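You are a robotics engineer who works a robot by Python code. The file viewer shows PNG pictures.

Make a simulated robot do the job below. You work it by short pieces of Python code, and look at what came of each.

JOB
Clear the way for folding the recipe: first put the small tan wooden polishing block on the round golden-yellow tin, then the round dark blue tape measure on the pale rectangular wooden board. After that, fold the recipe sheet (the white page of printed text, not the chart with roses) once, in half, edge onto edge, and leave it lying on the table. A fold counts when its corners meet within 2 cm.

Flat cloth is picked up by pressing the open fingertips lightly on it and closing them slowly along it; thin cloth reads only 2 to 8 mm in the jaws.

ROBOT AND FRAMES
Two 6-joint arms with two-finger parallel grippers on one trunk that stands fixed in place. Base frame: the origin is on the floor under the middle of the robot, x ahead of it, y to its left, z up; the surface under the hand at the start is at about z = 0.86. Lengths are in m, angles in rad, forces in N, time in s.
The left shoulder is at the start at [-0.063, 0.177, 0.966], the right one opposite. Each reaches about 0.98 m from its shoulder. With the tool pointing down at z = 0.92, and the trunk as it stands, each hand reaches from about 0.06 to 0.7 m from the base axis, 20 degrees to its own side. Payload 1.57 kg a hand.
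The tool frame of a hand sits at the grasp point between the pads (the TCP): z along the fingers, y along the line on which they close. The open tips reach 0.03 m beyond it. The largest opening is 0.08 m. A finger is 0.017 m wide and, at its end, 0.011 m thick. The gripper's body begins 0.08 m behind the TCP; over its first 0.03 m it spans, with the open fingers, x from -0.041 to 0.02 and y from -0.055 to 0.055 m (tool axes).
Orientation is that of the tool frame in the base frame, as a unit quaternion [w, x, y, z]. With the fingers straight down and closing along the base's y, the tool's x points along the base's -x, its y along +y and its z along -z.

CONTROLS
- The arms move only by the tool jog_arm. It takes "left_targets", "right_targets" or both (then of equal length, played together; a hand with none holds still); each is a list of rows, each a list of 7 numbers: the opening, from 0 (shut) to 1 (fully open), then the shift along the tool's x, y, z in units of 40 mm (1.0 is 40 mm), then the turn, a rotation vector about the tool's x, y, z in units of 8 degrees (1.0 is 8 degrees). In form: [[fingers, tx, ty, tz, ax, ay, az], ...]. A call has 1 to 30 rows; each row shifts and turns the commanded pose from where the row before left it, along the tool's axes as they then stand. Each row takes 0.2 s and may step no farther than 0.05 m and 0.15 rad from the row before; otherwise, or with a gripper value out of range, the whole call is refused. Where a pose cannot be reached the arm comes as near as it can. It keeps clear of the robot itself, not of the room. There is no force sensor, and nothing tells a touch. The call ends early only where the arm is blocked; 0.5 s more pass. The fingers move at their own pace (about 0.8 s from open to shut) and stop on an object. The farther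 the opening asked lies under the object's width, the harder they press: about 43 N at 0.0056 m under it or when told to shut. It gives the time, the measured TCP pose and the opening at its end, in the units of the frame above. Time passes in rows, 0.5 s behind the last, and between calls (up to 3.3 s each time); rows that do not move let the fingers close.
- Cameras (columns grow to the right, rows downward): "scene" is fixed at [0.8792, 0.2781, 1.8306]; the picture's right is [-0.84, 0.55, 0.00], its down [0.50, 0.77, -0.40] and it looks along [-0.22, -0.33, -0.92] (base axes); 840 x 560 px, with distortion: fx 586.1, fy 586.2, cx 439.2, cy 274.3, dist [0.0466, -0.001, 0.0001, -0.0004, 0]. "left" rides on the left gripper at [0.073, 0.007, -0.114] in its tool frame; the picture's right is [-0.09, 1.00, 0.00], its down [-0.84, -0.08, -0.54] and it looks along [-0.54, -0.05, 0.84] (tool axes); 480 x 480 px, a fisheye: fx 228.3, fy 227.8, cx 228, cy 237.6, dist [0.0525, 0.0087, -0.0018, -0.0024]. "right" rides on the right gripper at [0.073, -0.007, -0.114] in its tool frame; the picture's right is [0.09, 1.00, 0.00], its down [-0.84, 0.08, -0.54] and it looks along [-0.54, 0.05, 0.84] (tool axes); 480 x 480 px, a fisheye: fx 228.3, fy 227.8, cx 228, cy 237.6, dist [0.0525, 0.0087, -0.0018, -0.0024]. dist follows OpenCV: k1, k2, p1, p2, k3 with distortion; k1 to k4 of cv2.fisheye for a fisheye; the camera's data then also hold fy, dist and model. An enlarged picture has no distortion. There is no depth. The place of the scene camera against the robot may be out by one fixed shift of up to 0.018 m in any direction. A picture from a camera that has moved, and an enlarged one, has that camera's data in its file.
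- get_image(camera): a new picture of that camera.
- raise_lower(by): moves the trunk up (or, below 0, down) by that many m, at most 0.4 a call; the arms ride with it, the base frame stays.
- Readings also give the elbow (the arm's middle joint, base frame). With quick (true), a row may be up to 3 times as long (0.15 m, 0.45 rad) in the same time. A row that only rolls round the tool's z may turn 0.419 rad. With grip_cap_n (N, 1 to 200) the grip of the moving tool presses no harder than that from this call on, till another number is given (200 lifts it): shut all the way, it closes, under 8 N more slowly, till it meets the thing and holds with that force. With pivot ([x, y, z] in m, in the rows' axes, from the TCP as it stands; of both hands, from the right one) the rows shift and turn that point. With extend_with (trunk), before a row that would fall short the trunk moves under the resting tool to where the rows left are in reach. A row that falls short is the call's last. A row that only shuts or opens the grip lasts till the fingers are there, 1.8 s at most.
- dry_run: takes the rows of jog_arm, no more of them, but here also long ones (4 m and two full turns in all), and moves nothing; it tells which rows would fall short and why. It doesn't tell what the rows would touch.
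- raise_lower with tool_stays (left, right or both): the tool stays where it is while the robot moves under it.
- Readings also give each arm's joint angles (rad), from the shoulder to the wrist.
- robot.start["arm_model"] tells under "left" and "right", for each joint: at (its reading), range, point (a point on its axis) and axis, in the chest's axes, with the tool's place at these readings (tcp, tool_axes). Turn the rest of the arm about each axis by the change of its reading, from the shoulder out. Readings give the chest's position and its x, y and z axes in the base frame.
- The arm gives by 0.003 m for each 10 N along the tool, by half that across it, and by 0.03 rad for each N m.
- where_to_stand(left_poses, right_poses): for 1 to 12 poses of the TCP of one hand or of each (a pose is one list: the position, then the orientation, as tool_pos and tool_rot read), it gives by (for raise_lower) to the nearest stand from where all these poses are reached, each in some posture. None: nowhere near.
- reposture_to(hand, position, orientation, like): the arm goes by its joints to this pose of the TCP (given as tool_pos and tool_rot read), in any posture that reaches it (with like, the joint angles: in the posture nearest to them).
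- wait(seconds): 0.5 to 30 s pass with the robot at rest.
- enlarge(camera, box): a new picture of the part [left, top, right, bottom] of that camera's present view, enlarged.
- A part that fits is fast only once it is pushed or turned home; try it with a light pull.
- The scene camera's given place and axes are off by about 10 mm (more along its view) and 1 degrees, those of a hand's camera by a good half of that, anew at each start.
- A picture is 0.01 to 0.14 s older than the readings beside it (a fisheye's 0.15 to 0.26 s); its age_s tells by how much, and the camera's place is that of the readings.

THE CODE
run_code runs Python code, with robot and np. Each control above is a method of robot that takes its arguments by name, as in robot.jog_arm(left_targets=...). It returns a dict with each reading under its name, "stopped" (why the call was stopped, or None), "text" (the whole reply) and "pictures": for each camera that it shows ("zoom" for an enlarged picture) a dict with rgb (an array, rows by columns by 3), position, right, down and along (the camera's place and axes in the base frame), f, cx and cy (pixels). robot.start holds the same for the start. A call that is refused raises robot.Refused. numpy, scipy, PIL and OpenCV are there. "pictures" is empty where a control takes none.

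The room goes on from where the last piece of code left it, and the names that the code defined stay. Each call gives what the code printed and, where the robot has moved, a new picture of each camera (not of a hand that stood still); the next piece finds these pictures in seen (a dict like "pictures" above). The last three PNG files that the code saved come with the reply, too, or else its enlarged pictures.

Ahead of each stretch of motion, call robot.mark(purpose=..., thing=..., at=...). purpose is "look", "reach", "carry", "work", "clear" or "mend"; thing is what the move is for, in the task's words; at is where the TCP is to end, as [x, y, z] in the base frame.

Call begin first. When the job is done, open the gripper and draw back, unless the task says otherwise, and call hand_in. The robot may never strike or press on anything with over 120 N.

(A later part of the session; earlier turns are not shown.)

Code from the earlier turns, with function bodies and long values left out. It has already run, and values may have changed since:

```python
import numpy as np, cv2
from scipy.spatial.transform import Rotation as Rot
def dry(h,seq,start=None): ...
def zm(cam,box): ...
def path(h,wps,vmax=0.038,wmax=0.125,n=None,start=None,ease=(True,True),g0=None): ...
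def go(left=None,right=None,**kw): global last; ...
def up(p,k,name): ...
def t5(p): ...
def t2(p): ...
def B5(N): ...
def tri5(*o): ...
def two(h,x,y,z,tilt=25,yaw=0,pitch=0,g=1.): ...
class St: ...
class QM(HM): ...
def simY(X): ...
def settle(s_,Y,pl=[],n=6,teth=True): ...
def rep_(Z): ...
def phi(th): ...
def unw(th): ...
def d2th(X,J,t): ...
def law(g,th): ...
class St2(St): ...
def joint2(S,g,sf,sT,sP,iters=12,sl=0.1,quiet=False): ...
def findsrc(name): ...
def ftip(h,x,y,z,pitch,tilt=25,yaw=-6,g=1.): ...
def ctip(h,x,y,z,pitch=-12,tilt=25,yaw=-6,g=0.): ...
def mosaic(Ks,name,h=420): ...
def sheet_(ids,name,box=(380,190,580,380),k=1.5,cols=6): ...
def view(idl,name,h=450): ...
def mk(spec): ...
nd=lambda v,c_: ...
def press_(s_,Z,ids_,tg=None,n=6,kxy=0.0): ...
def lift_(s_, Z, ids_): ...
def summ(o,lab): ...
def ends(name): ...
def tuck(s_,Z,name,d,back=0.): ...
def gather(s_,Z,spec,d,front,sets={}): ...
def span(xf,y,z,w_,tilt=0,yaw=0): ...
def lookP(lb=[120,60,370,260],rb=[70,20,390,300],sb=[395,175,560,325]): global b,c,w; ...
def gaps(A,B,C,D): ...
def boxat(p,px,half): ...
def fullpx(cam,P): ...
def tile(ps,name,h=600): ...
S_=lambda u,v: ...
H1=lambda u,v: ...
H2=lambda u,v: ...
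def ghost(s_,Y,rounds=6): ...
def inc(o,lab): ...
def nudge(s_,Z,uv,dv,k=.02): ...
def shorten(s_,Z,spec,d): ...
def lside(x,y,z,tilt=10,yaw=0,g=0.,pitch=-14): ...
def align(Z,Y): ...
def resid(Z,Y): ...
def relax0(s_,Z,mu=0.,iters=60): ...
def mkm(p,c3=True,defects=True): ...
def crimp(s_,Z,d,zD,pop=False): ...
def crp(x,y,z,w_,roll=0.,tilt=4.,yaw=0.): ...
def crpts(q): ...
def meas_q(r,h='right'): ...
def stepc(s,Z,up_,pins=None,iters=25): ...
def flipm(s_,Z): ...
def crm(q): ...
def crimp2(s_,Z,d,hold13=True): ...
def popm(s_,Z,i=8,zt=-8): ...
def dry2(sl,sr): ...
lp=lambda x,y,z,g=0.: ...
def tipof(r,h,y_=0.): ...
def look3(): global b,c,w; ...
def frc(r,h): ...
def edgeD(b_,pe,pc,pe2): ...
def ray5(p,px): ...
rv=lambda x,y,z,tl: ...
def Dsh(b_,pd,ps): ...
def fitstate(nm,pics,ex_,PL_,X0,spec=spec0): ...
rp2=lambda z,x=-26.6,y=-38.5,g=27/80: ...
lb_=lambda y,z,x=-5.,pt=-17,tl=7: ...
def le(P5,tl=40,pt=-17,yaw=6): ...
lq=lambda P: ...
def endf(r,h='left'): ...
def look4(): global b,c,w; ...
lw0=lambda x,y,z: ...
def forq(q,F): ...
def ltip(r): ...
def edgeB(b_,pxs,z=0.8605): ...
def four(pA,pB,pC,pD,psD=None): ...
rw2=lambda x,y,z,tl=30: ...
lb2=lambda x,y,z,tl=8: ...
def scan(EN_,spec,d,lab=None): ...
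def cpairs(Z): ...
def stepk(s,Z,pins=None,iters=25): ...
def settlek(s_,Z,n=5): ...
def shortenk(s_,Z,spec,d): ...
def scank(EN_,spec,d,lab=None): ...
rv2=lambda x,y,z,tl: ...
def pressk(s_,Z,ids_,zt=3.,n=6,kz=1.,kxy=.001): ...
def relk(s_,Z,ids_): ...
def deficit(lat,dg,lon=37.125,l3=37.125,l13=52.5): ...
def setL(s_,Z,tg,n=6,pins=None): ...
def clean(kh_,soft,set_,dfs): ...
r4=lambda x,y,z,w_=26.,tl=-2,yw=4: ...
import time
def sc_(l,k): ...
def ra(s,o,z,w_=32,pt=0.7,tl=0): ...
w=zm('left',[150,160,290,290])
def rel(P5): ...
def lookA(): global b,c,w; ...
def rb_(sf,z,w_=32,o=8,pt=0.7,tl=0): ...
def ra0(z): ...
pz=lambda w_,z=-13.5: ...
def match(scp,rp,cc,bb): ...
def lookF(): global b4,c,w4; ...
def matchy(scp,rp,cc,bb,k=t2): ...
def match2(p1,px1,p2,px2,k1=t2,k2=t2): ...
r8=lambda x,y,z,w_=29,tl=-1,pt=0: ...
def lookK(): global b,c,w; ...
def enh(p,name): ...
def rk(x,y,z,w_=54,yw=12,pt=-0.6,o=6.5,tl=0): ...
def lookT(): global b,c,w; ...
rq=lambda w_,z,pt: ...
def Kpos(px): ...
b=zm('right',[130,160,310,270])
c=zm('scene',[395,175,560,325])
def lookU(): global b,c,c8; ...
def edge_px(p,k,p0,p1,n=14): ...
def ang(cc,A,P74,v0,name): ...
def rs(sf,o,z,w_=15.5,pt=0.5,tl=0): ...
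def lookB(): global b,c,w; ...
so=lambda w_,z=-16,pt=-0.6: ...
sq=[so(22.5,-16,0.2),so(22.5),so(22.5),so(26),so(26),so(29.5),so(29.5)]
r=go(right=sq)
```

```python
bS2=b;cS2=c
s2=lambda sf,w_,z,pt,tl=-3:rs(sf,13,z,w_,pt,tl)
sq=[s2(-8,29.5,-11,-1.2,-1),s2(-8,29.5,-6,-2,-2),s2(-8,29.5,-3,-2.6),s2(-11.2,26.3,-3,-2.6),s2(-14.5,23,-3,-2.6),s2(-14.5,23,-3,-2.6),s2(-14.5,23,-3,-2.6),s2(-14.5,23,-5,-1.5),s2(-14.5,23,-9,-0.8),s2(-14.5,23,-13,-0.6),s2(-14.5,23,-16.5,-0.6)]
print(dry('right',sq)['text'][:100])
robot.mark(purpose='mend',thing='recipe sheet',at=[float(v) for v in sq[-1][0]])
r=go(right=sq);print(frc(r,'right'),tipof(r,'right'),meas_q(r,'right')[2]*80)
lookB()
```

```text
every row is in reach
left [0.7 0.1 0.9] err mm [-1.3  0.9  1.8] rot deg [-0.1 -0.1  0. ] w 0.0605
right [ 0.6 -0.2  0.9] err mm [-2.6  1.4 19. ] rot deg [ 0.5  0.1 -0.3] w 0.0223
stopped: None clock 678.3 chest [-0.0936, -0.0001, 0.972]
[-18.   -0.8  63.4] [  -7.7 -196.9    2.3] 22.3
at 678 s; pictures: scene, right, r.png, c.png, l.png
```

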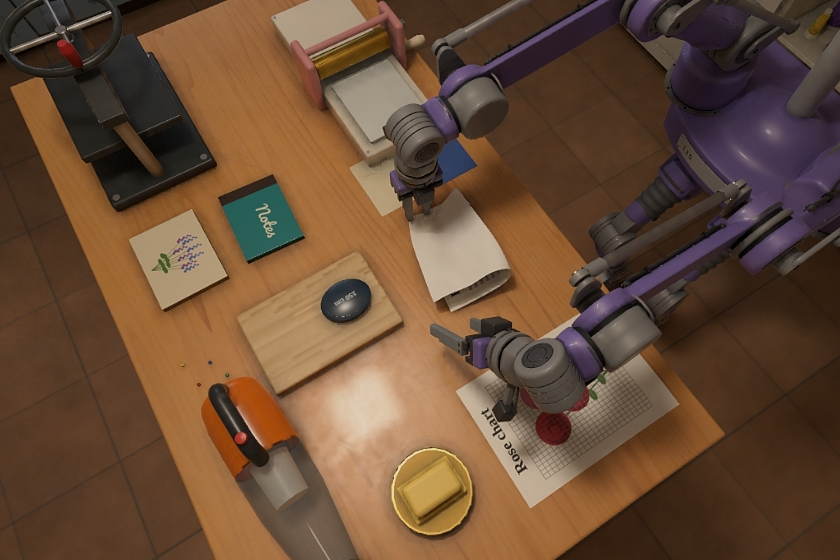

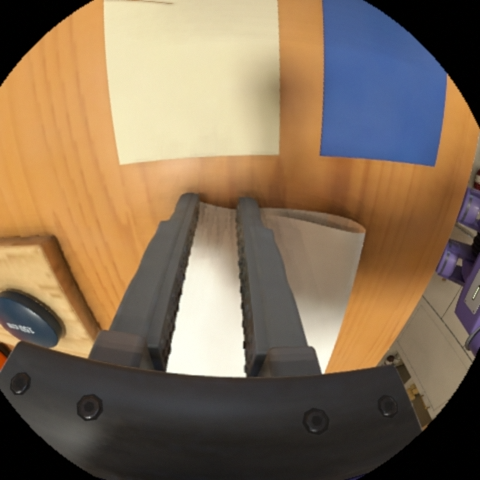

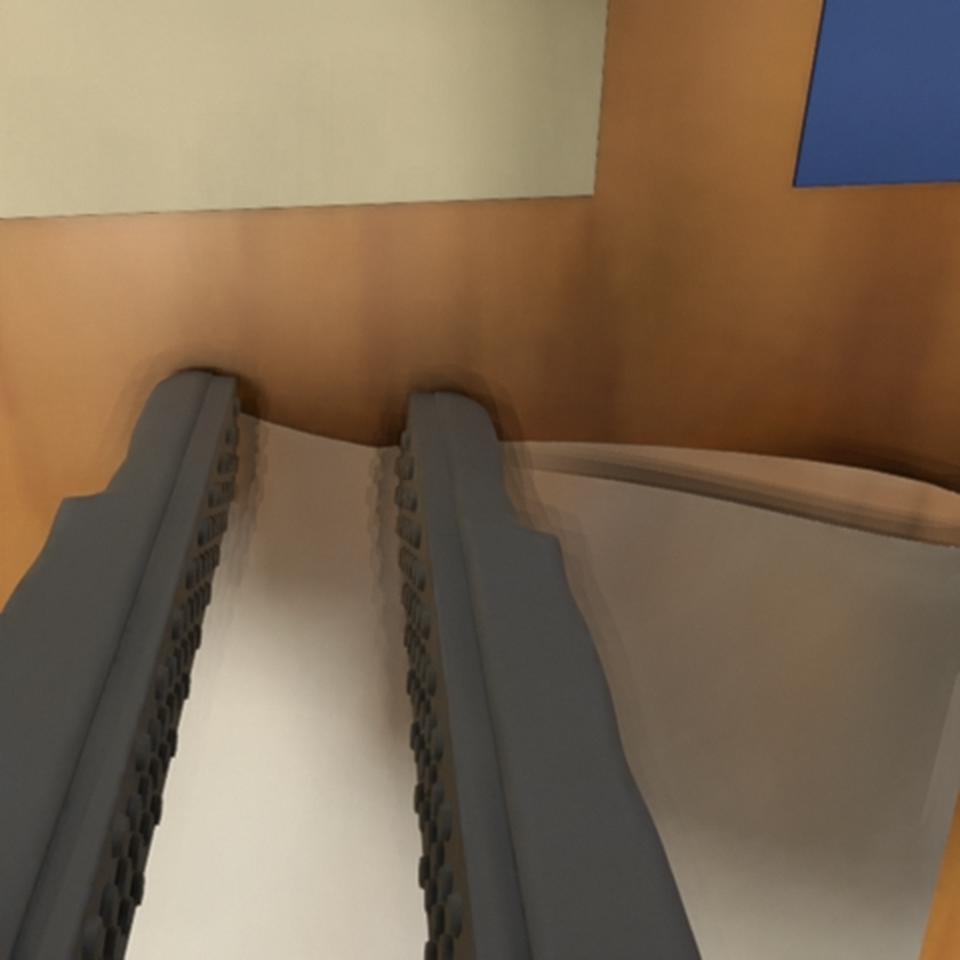

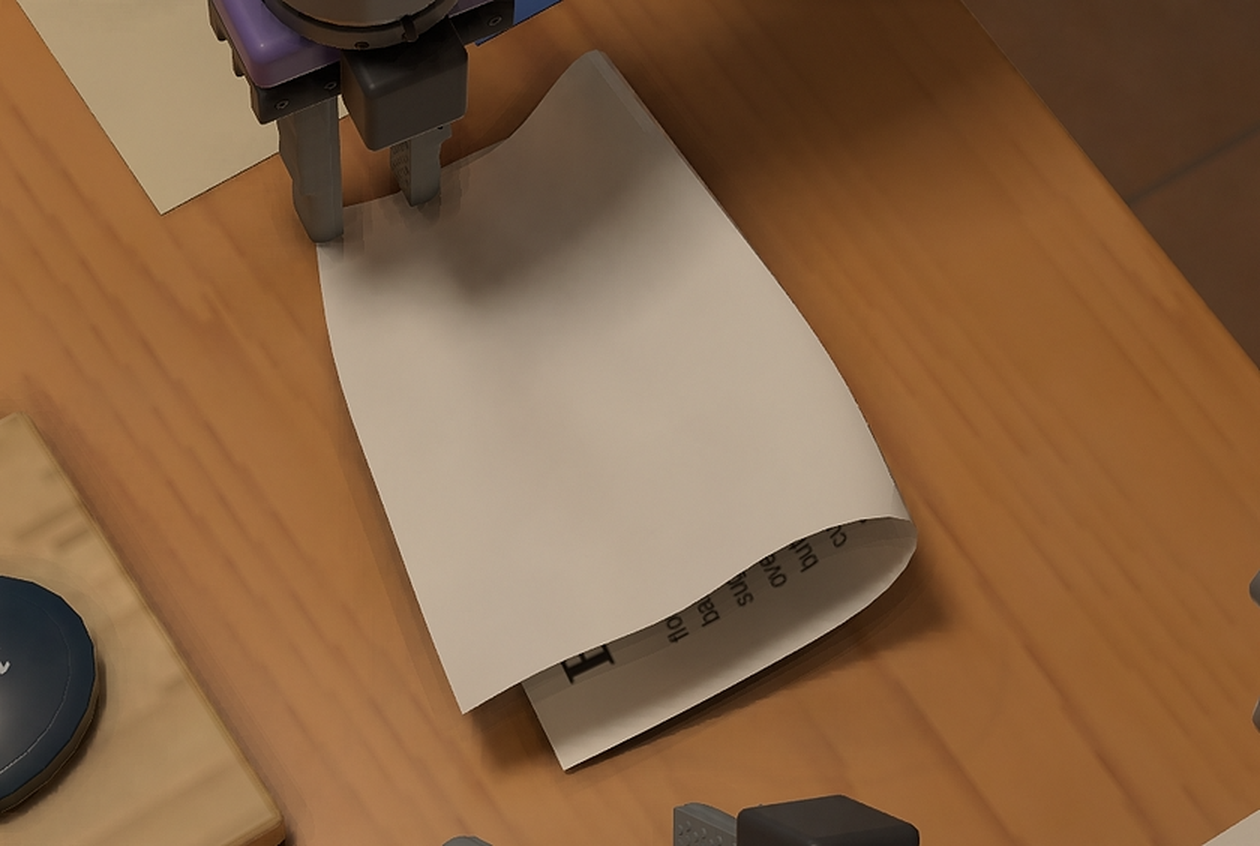

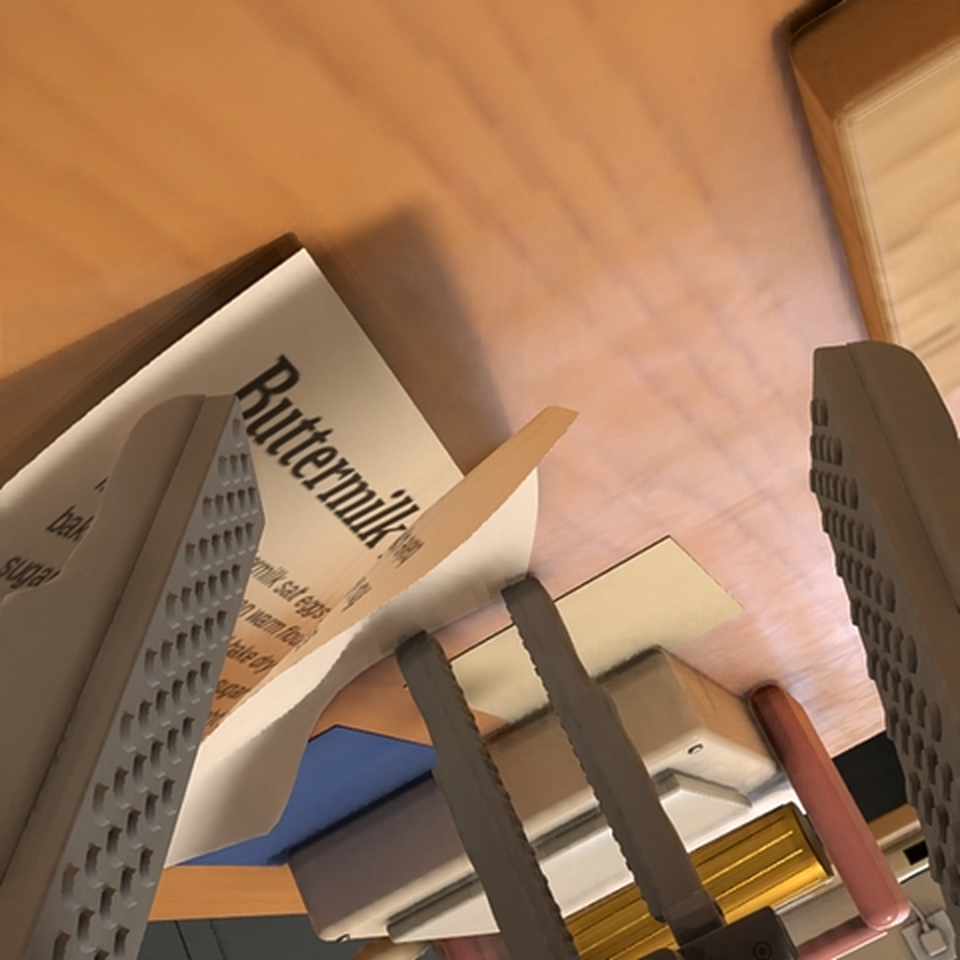

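```python
bS3=b;cS3=c
sq=[s2(-16,23,-16,-0.5),s2(-16.5,26.5,-16,-0.4),s2(-16.5,26.5,-16,-0.4),s2(-16.5,30,-16,-0.4),s2(-16.5,30,-16,-0.4)]
r=go(right=sq);print(frc(r,'right'),tipof(r,'right'),meas_q(r,'right')[2]*80)
lookB()
```

```text
left [0.7 0.1 0.9] err mm [-1.3  0.9  1.5] rot deg [-0.2 -0.1  0.1] w 0.0605
right [ 0.6 -0.2  0.9] err mm [-0.2  0.4 17.1] rot deg [ 0.8  0.3 -0.3] w 0.0289
stopped: None clock 679.4 chest [-0.0935, -0.0002, 0.9717]
[-1.3 -0.9 57.2] [ -10.6 -198.2    0.9] 28.9
at 680 s; pictures: scene, right, r.png, c.png, l.png
```

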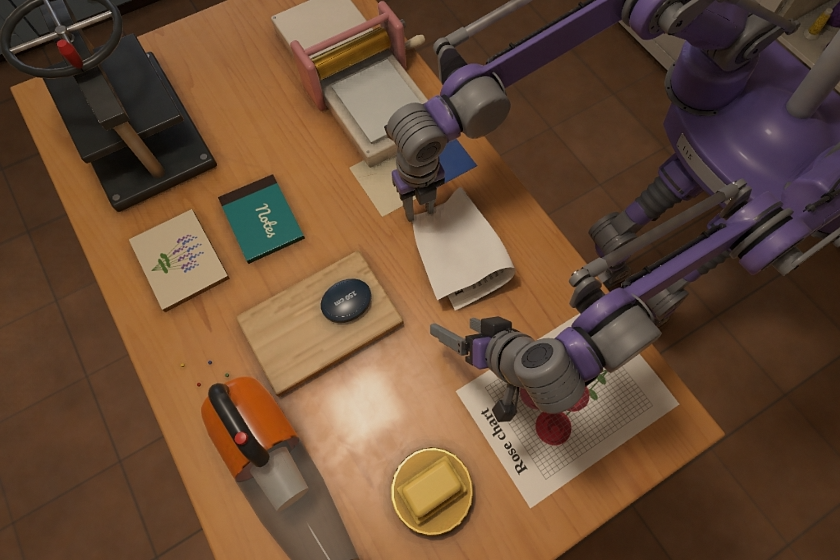

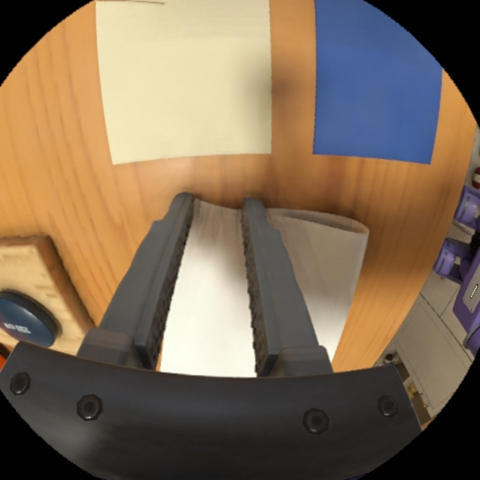

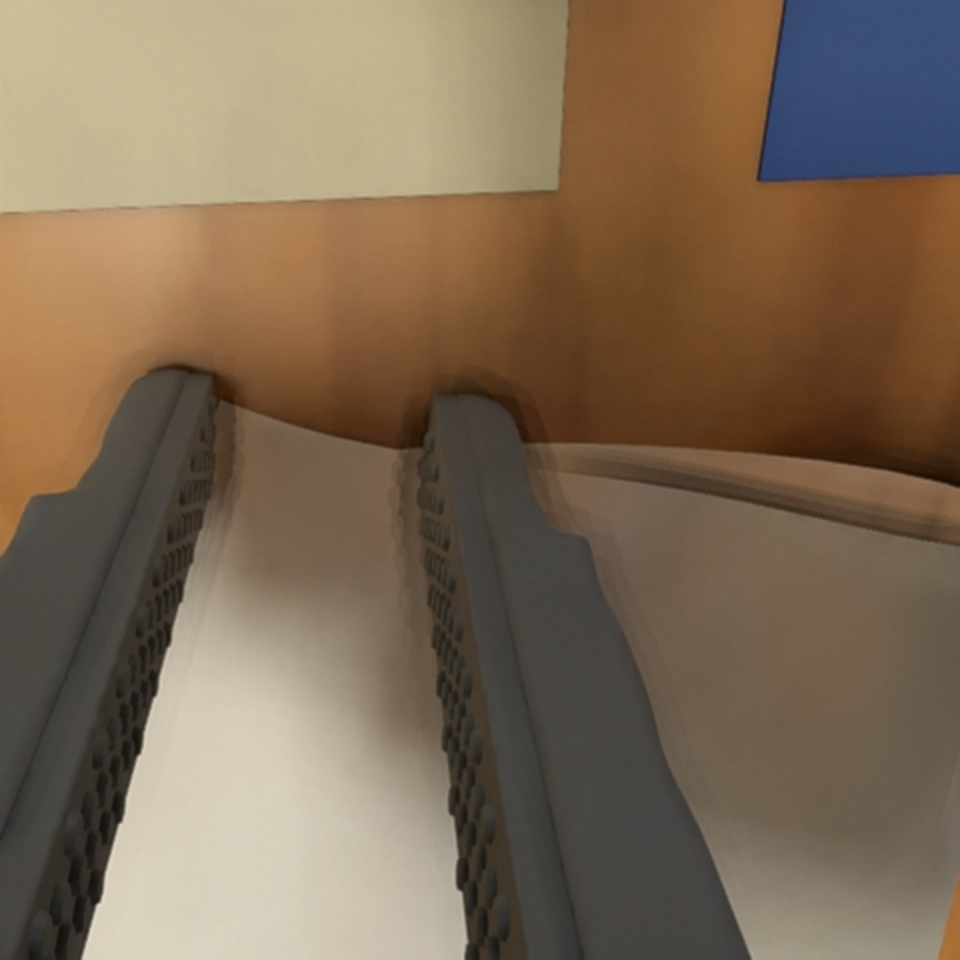

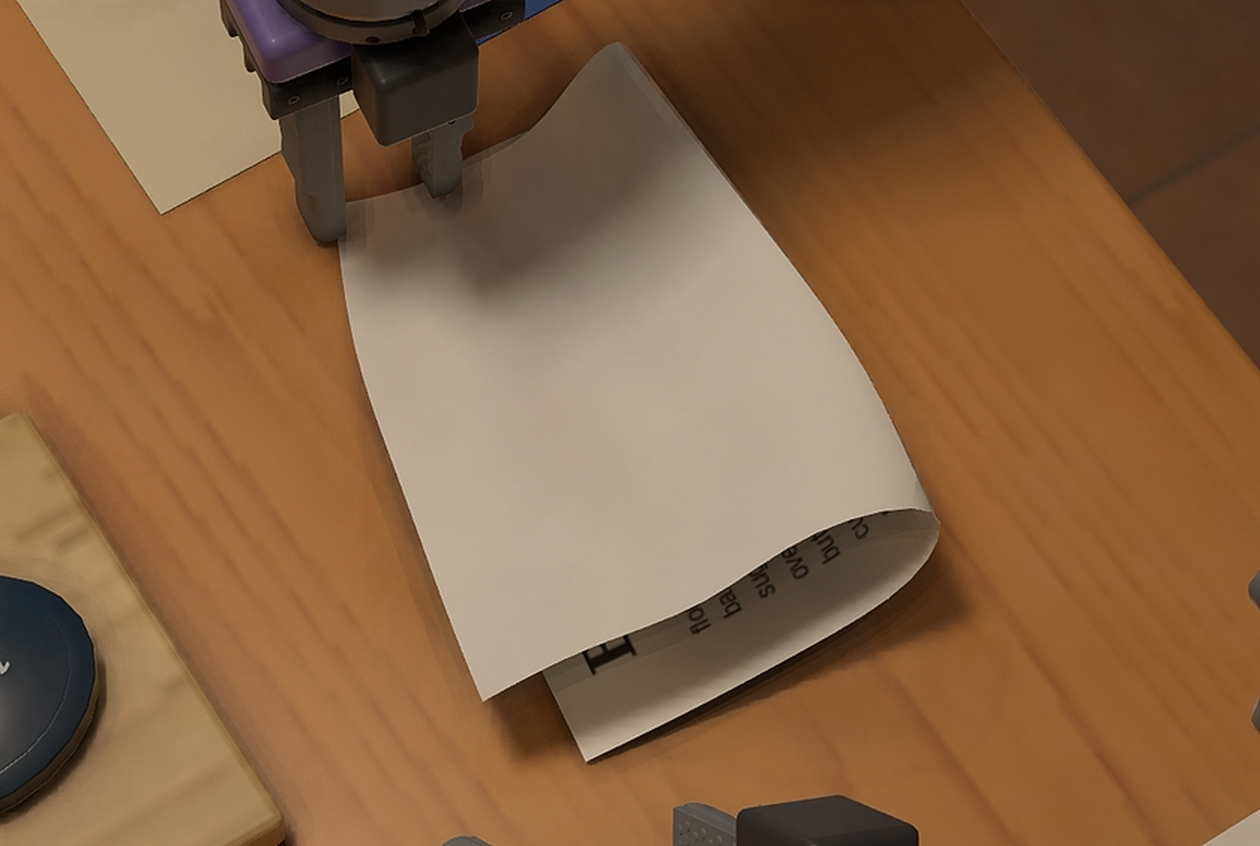

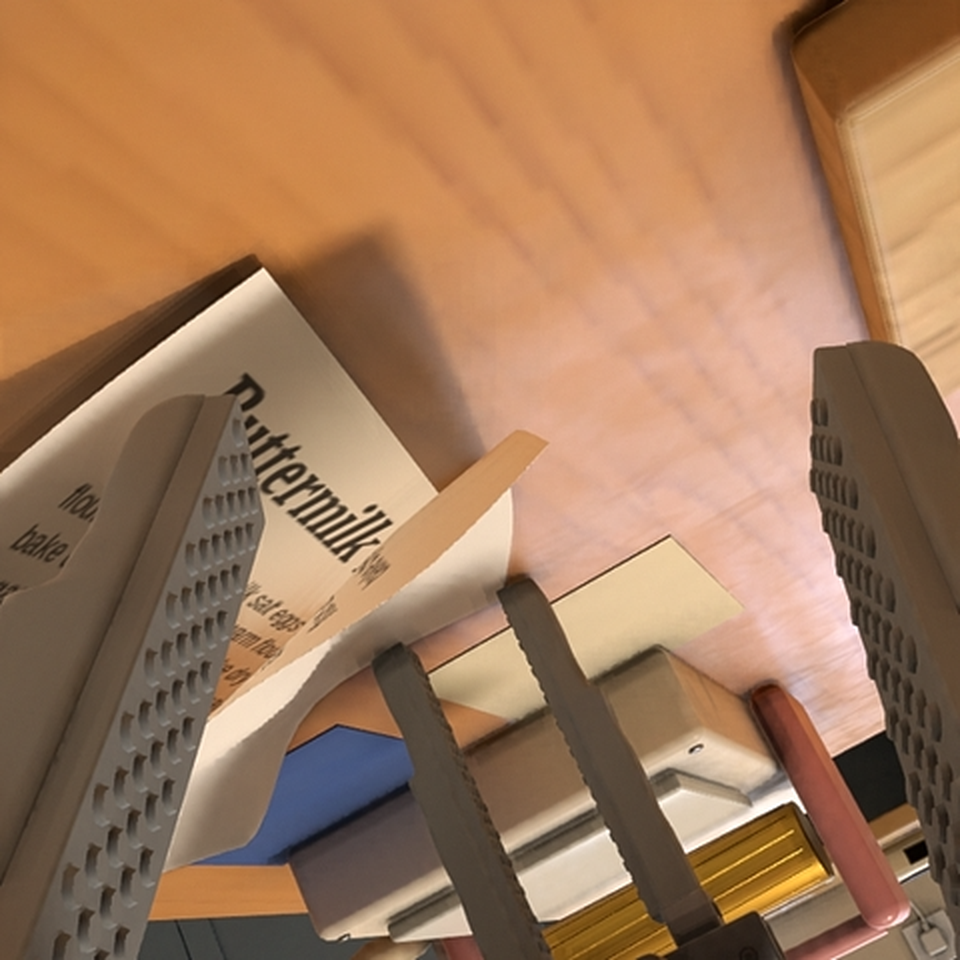

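```python
qh=two('right',-20,-166,60,2,-51,0,74/80)
sq=path('right',[s2(-16,30,-2,0),s2(-15.5,30,6,1,-2),rs(-14,10,20,30,1,0),rs(-12,8,36,34,1,0)],n=12,ease=(True,False))
sq+=path('right',[two('right',-12,-186,54,1,0,0,48/80),qh],n=11,start=sq[-1][:2],g0=34/80,ease=(False,True))
print(dry('right',sq)['text'][:200])
robot.mark(purpose='mend',thing='recipe sheet',at=[float(v) for v in qh[0]])
r=go(right=sq)
b=zm('right',[120,120,360,300]);up(b,2,'r.png');c=zm('scene',[395,175,560,325]);up(c,1.5,'c.png');w=zm('left',[150,160,290,290]);up(w,2,'l.png')
```

```text
every row is in reach
left [0.7 0.1 0.9] err mm [ 1.  -0.6  0.8] rot deg [-0.2  0.1 -0. ] w 0.0605
right [ 0.6 -0.2  1. ] err mm [-0.3 -0.1  3.2] rot deg [0.1 0.4 0. ] w 0.0771
stopped: None clock 684.8 chest [-0.0913, -0.0015, 0.9705]
at 685 s; pictures: scene, right, r.png, c.png, l.png
```

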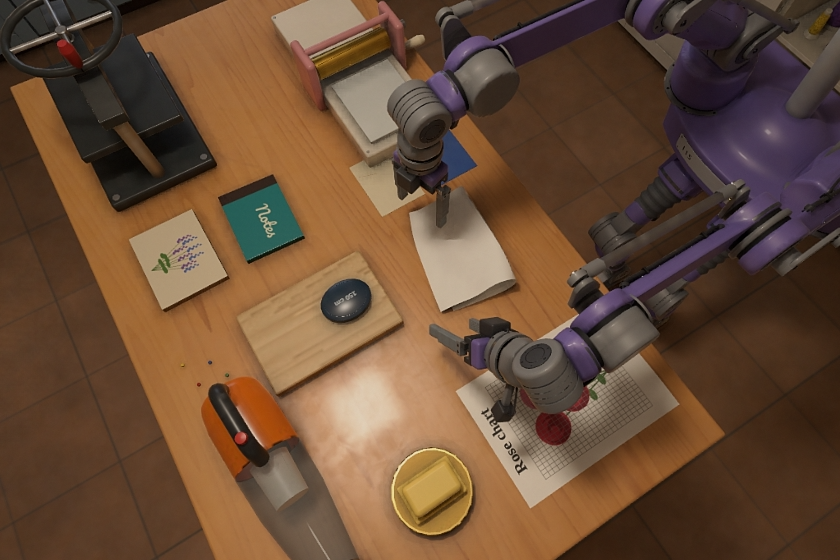

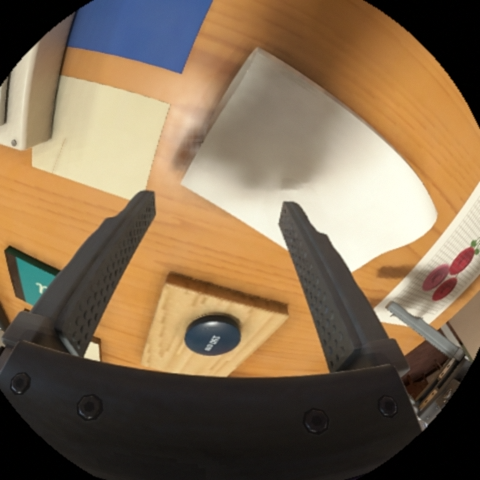

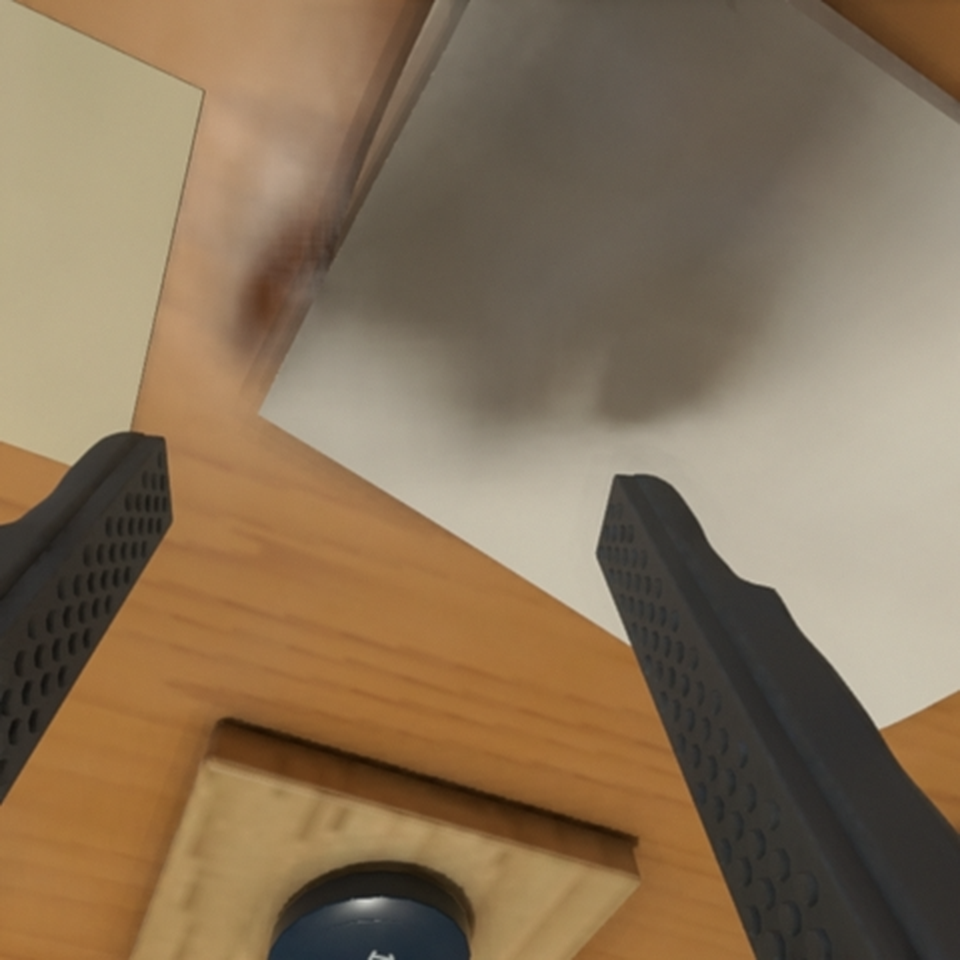

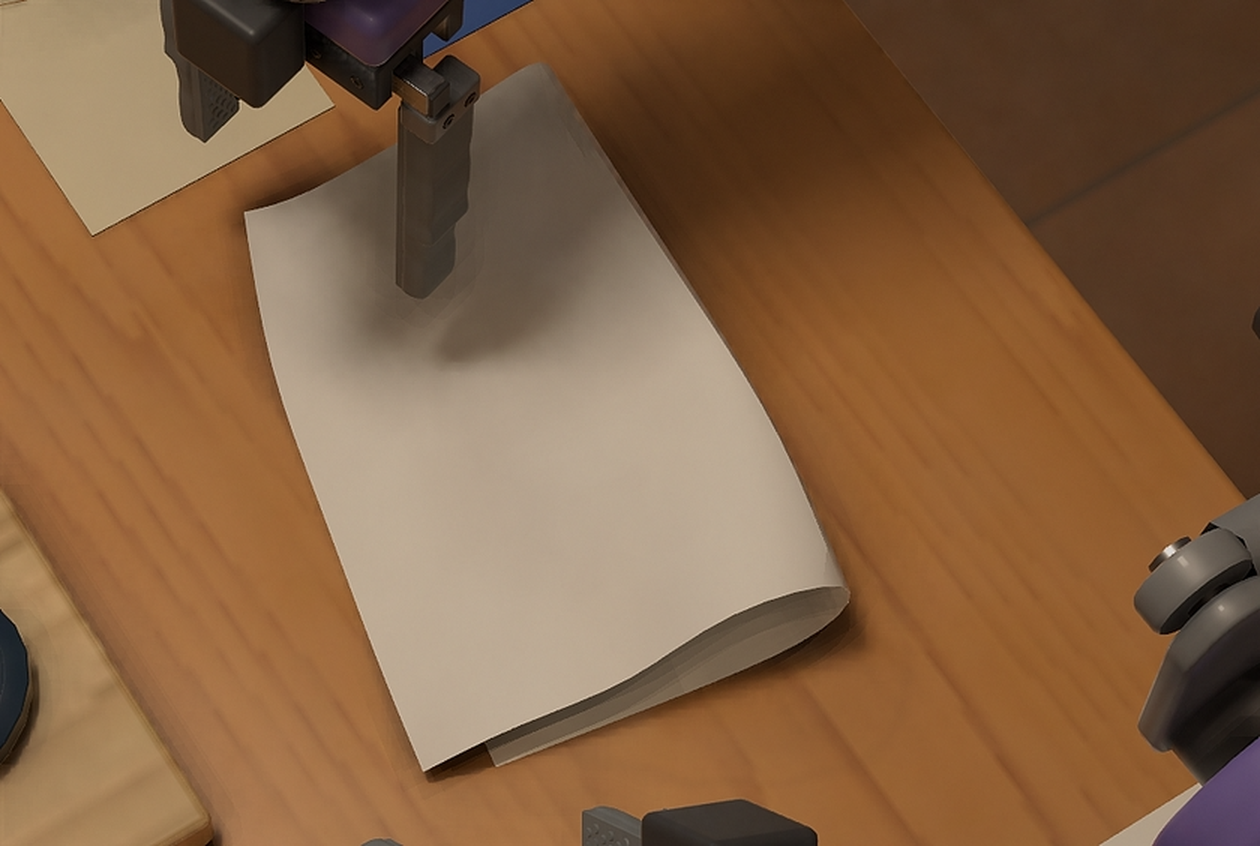

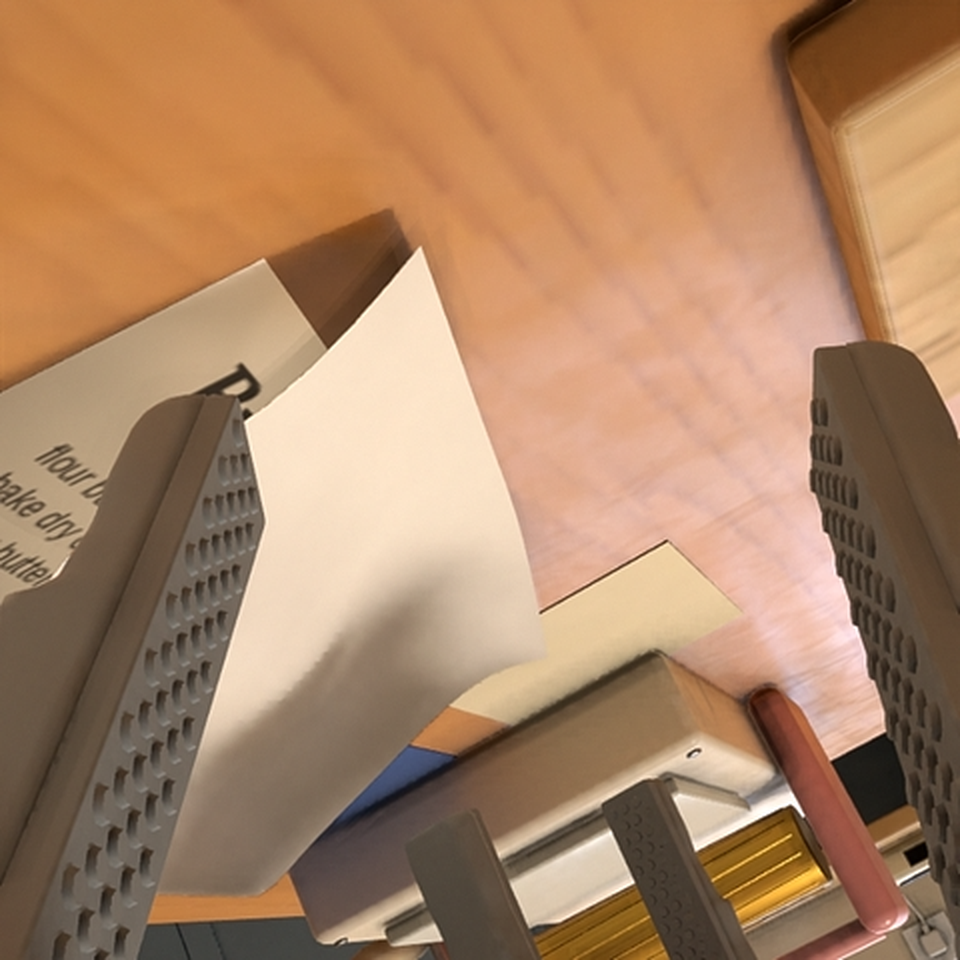

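```python
Aq=tri5((c,*t5((244,212))),(b,*t2((258,412))));print('A',Aq,tri5((w,*t2((546,656))),(b,*t2((258,412)))))
Bq=tri5((c,*t5((425,771))),(w,*t2((419,246))));Cq=tri5((c,*t5((496,767))),(w,*t2((264,259))));print('B',Bq,'C',Cq,Bq[0]-Cq[0])
print('front edge');F9=match2(b,[(258,412),(330,457),(400,499),(480,548),(560,600),(628,645)],c,[(244,212),(252,270),(262,325),(277,385),(300,455),(330,530),(360,605)],k2=t5)
print('right edge');R9=match2(b,[(258,412),(290,350),(330,270),(370,195),(420,100),(468,0)],c,[(244,212),(275,205),(305,194),(350,171),(395,146),(480,96)],k2=t5)
print(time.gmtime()[3:5])
```

```text
A (array([   6.6, -182.9,   21.7]), array([0.7, 0.7])) (array([   7.9, -183.1,   20.2]), array([0., 0.]))
B (array([-14.3,  13.5,   7.5]), array([1.1, 1.1])) C (array([-36.7,  13.6,  -0. ]), array([0.9, 0.9])) [22.4 -0.1  7.5]
front edge
(258, 412) [   6.6 -182.9   21.7] 1.4
(330, 457) [   6.9 -163.6   15.5] 0.2
(400, 499) [   6.5 -141.2    6.9] 0.0
(480, 548) [   4.  -113.5    2. ] 0.2
(560, 600) [ -0.2 -84.3   2. ] 0.0
(628, 645) [ -4.3 -58.4   3.8] 0.2
right edge
(258, 412) [   6.6 -182.9   21.7] 1.4
(290, 350) [  -6.6 -186.3   16.7] 0.0
(330, 270) [ -25.6 -190.7   18.8] 0.0
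(370, 195) [ -41.7 -194.2   23.5] 0.2
(420, 100) [ -59.1 -198.    30.1] 0.2
(468, 0) [ -73.9 -201.8   35. ] 0.2
(0, 20)
at 685 s; pictures: none, as the robot has not moved
```

```python
def pose7(q):
    x,y,z,w_=Rot.from_matrix(q[1]).as_quat();return [float(v) for v in q[0]]+[float(w_),float(x),float(y),float(z)]
for dx in (0,-15,-30):
  for h,tl in (('right',0),('right',8),('right',20),('left',0),('left',10),('left',30)):
    q=two(h,-26+dx,8 if h=='right' else 20,-14,tl,8,0,0.45)
    try: t=robot.where_to_stand(**{h+'_poses':[pose7(q)]})['text']
    except Exception as e: t=str(e)
    print(dx,h,tl,t[:140].replace('\n',' | '))
```

```text
0 right 0 by: None
0 right 8 by: None
0 right 20 by: None
0 left 0 by: None
0 left 10 by: None
0 left 30 by: None
-15 right 0 by: None
-15 right 8 by: None
-15 right 20 by: None
-15 left 0 by: None
-15 left 10 by: None
-15 left 30 by: None
-30 right 0 by: None
-30 right 8 by: None
-30 right 20 by: 0.0
-30 left 0 by: None
-30 left 10 by: None
-30 left 30 by: None
at 685 s; pictures: scene
```

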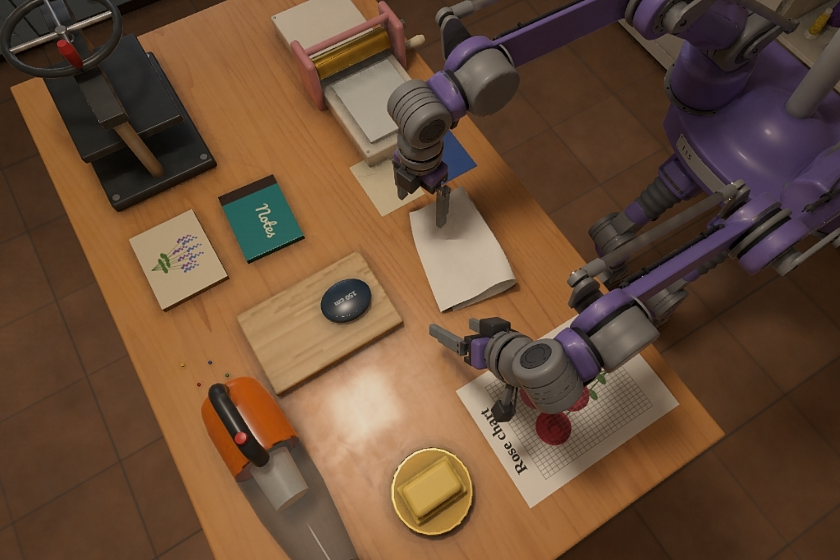

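```python
def ok(h,q):
    t=robot.where_to_stand(**{h+'_poses':[pose7(q)]})['text'];return 'None' not in t[:12],t[:14]
for h,tl in (('right',0),('right',6),('left',0),('left',6)):
    for dyb in (0,):
        for dxb in (-30,-40,-50,-60,-70):
            q=two(h,-26,8 if h=='right' else 20,-14,tl,8,0,0.45);q=(q[0]+np.array([dxb,dyb,0])/1000,q[1],q[2])
            o=ok(h,q)
            if o[0]: print(h,tl,dxb,dyb,o[1],q[0].round(3).tolist());break
        else: print(h,tl,'none')
print([ (B5(np.array(p,float))).round(0).tolist() for p in ((6.6,-183,0),(-14,13.5,0),(-37,13.6,0),(-100,-208,0),(-150,-8,0))])
```

```text
right 0 -60 0 by: 0.0 [0.625, -0.006, 0.877]
right 6 -50 0 by: 0.0 [0.635, -0.009, 0.878]
left 0 -70 0 by: 0.0 [0.616, -0.012, 0.877]
left 6 -70 0 by: 0.0 [0.617, -0.008, 0.878]
[[645.0, -204.0, 861.0], [697.0, -14.0, 861.0], [675.0, -5.0, 861.0], [537.0, -189.0, 861.0], [562.0, 15.0, 861.0]]
at 685 s; pictures: scene
```

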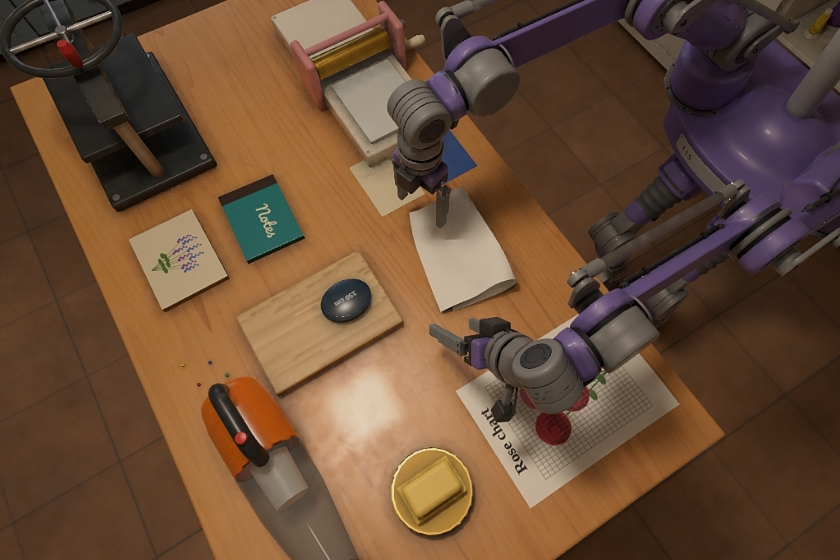

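```python
def rc(x,y,z,yw,w_=0,tl=1,pt=0):
    v=np.array([np.sin(np.radians(yw)),-np.cos(np.radians(yw))]);p=np.array([x,y])+8.5*v
    return two('right',p[0],p[1],z,tl,yw,pt,w_/80)
sq=path('right',[rc(-25,-122,46,-8,10,1,-2),rc(-29,-109,22,8,0,1,-2)],n=11,ease=(True,False))
sq+=path('right',[rc(-30,-108,4,8,0,1,-1),rc(-30,-108,-4,8,0,1,-1)],n=6,start=sq[-1][:2],g0=0,ease=(False,True))
sq+=path('right',[rc(-74,-133.5,-4,17,0,1,-1)],n=12,start=sq[-1][:2],g0=0)
print(dry('right',sq)['text'][:200])
robot.mark(purpose='mend',thing='recipe sheet',at=[float(v) for v in sq[-1][0]])
r=go(right=sq);print(frc(r,'right'),tipof(r,'right'))
c=zm('scene',[415,160,590,320]);up(c,1.5,'c.png');w=zm('left',[90,160,290,300]);up(w,2,'l.png')
```

```text
every row is in reach
left [0.7 0.1 0.9] err mm [ 0.6 -0.4  1.1] rot deg [-0.2  0.1 -0. ] w 0.0605
right [ 0.6 -0.1  0.9] err mm [-0.5  1.4  5.3] rot deg [ 0.5  0.1 -0.1] w 0.0
stopped: None clock 690.9 chest [-0.0917, -0.0013, 0.9704]
[-6.3  7.7 17.6] [ -72.6 -140.3    1.2]
at 691 s; pictures: scene, right, c.png, l.png
```

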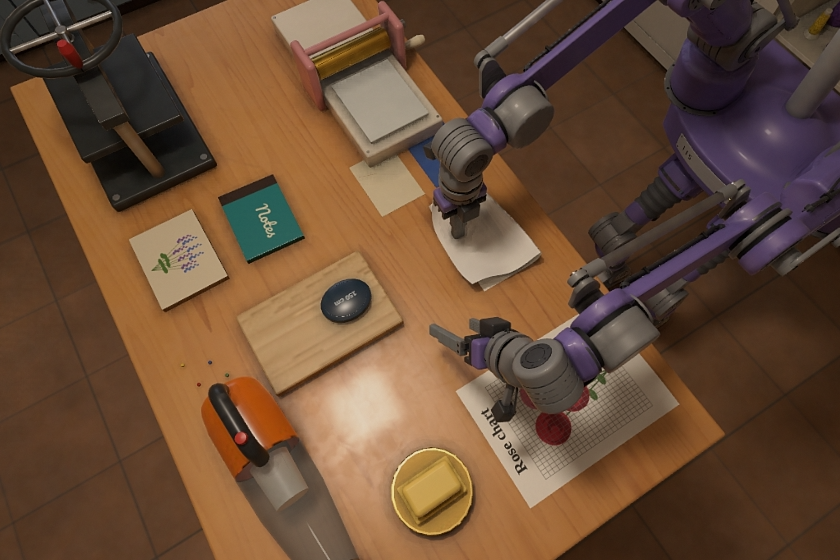

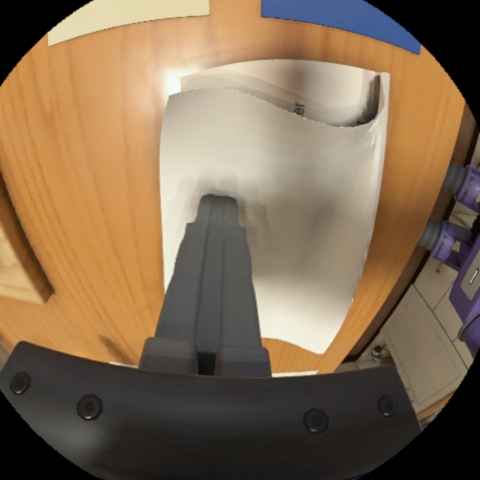

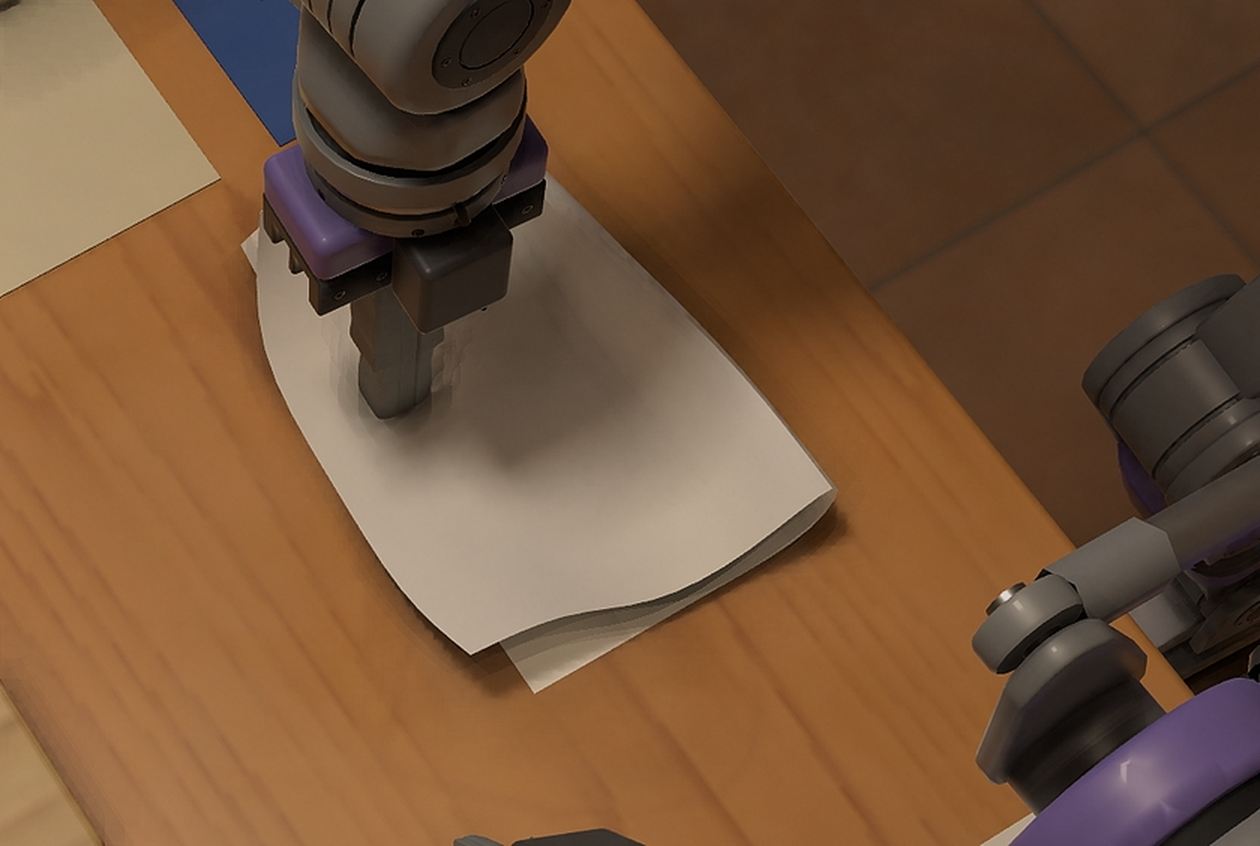

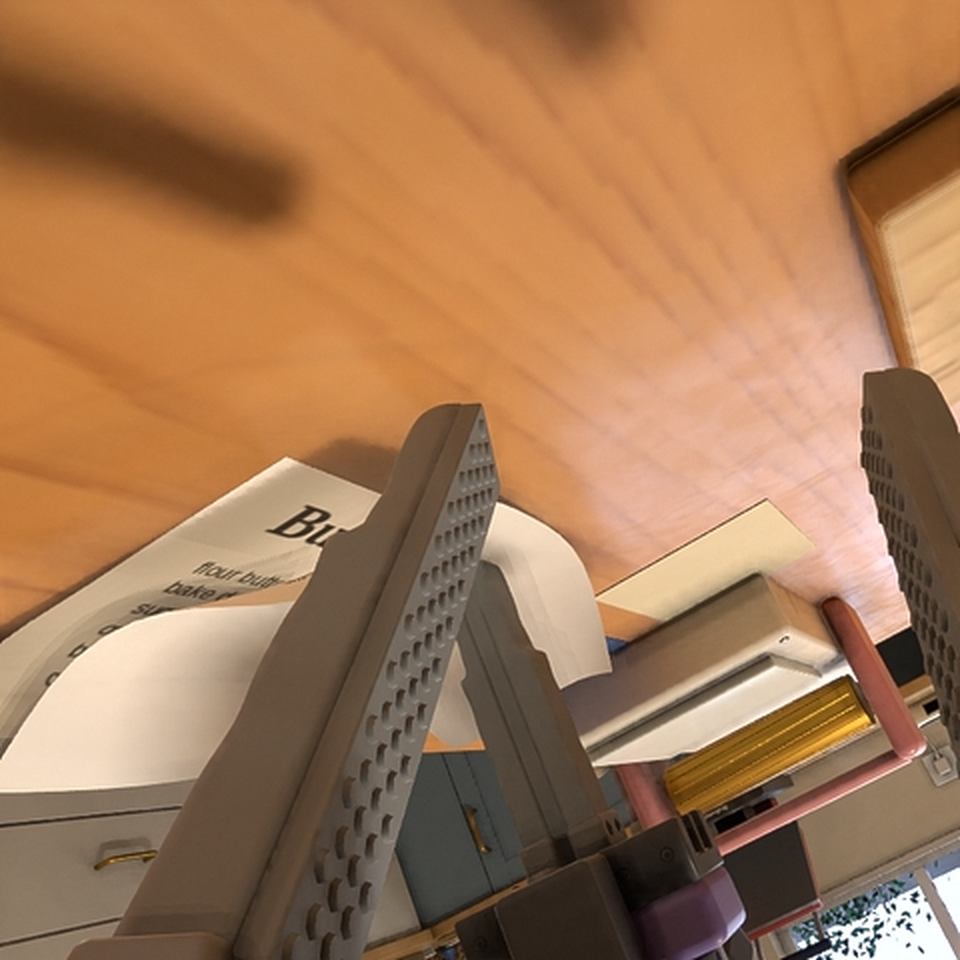

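```python
qh=rc(-90,-22,52,22,46,3,0)
sq=path('right',[rc(-74,-133.5,4,17,0,1,-1),rc(-74,-132,20,17,0,1,-1)],n=7,ease=(True,False))
sq+=path('right',[rc(-76,-112,50,18,10,2,-1),rc(-86,-50,60,21,36,3,0),qh],n=11,start=sq[-1][:2],g0=0,ease=(False,True))
print(dry('right',sq)['text'][:200])
robot.mark(purpose='mend',thing='recipe sheet',at=[float(v) for v in qh[0]])
r=go(right=sq)
def lookL():
    global b,c,w
    b=zm('right',[110,40,400,300]);up(b,2,'r.png');c=zm('scene',[415,160,590,320]);up(c,1.5,'c.png');w=zm('left',[70,170,270,330]);up(w,2,'l.png')
lookL()
```

```text
every row is in reach
left [0.7 0.1 0.9] err mm [ 1.1 -0.5  0.7] rot deg [-0.2  0.1 -0. ] w 0.0605
right [ 0.6 -0.   0.9] err mm [-1.   0.7  1.5] rot deg [ 0.1 -0.   0.1] w 0.0455
stopped: None clock 695.0 chest [-0.0912, -0.0014, 0.9705]
at 695 s; pictures: scene, right, r.png, c.png, l.png
```

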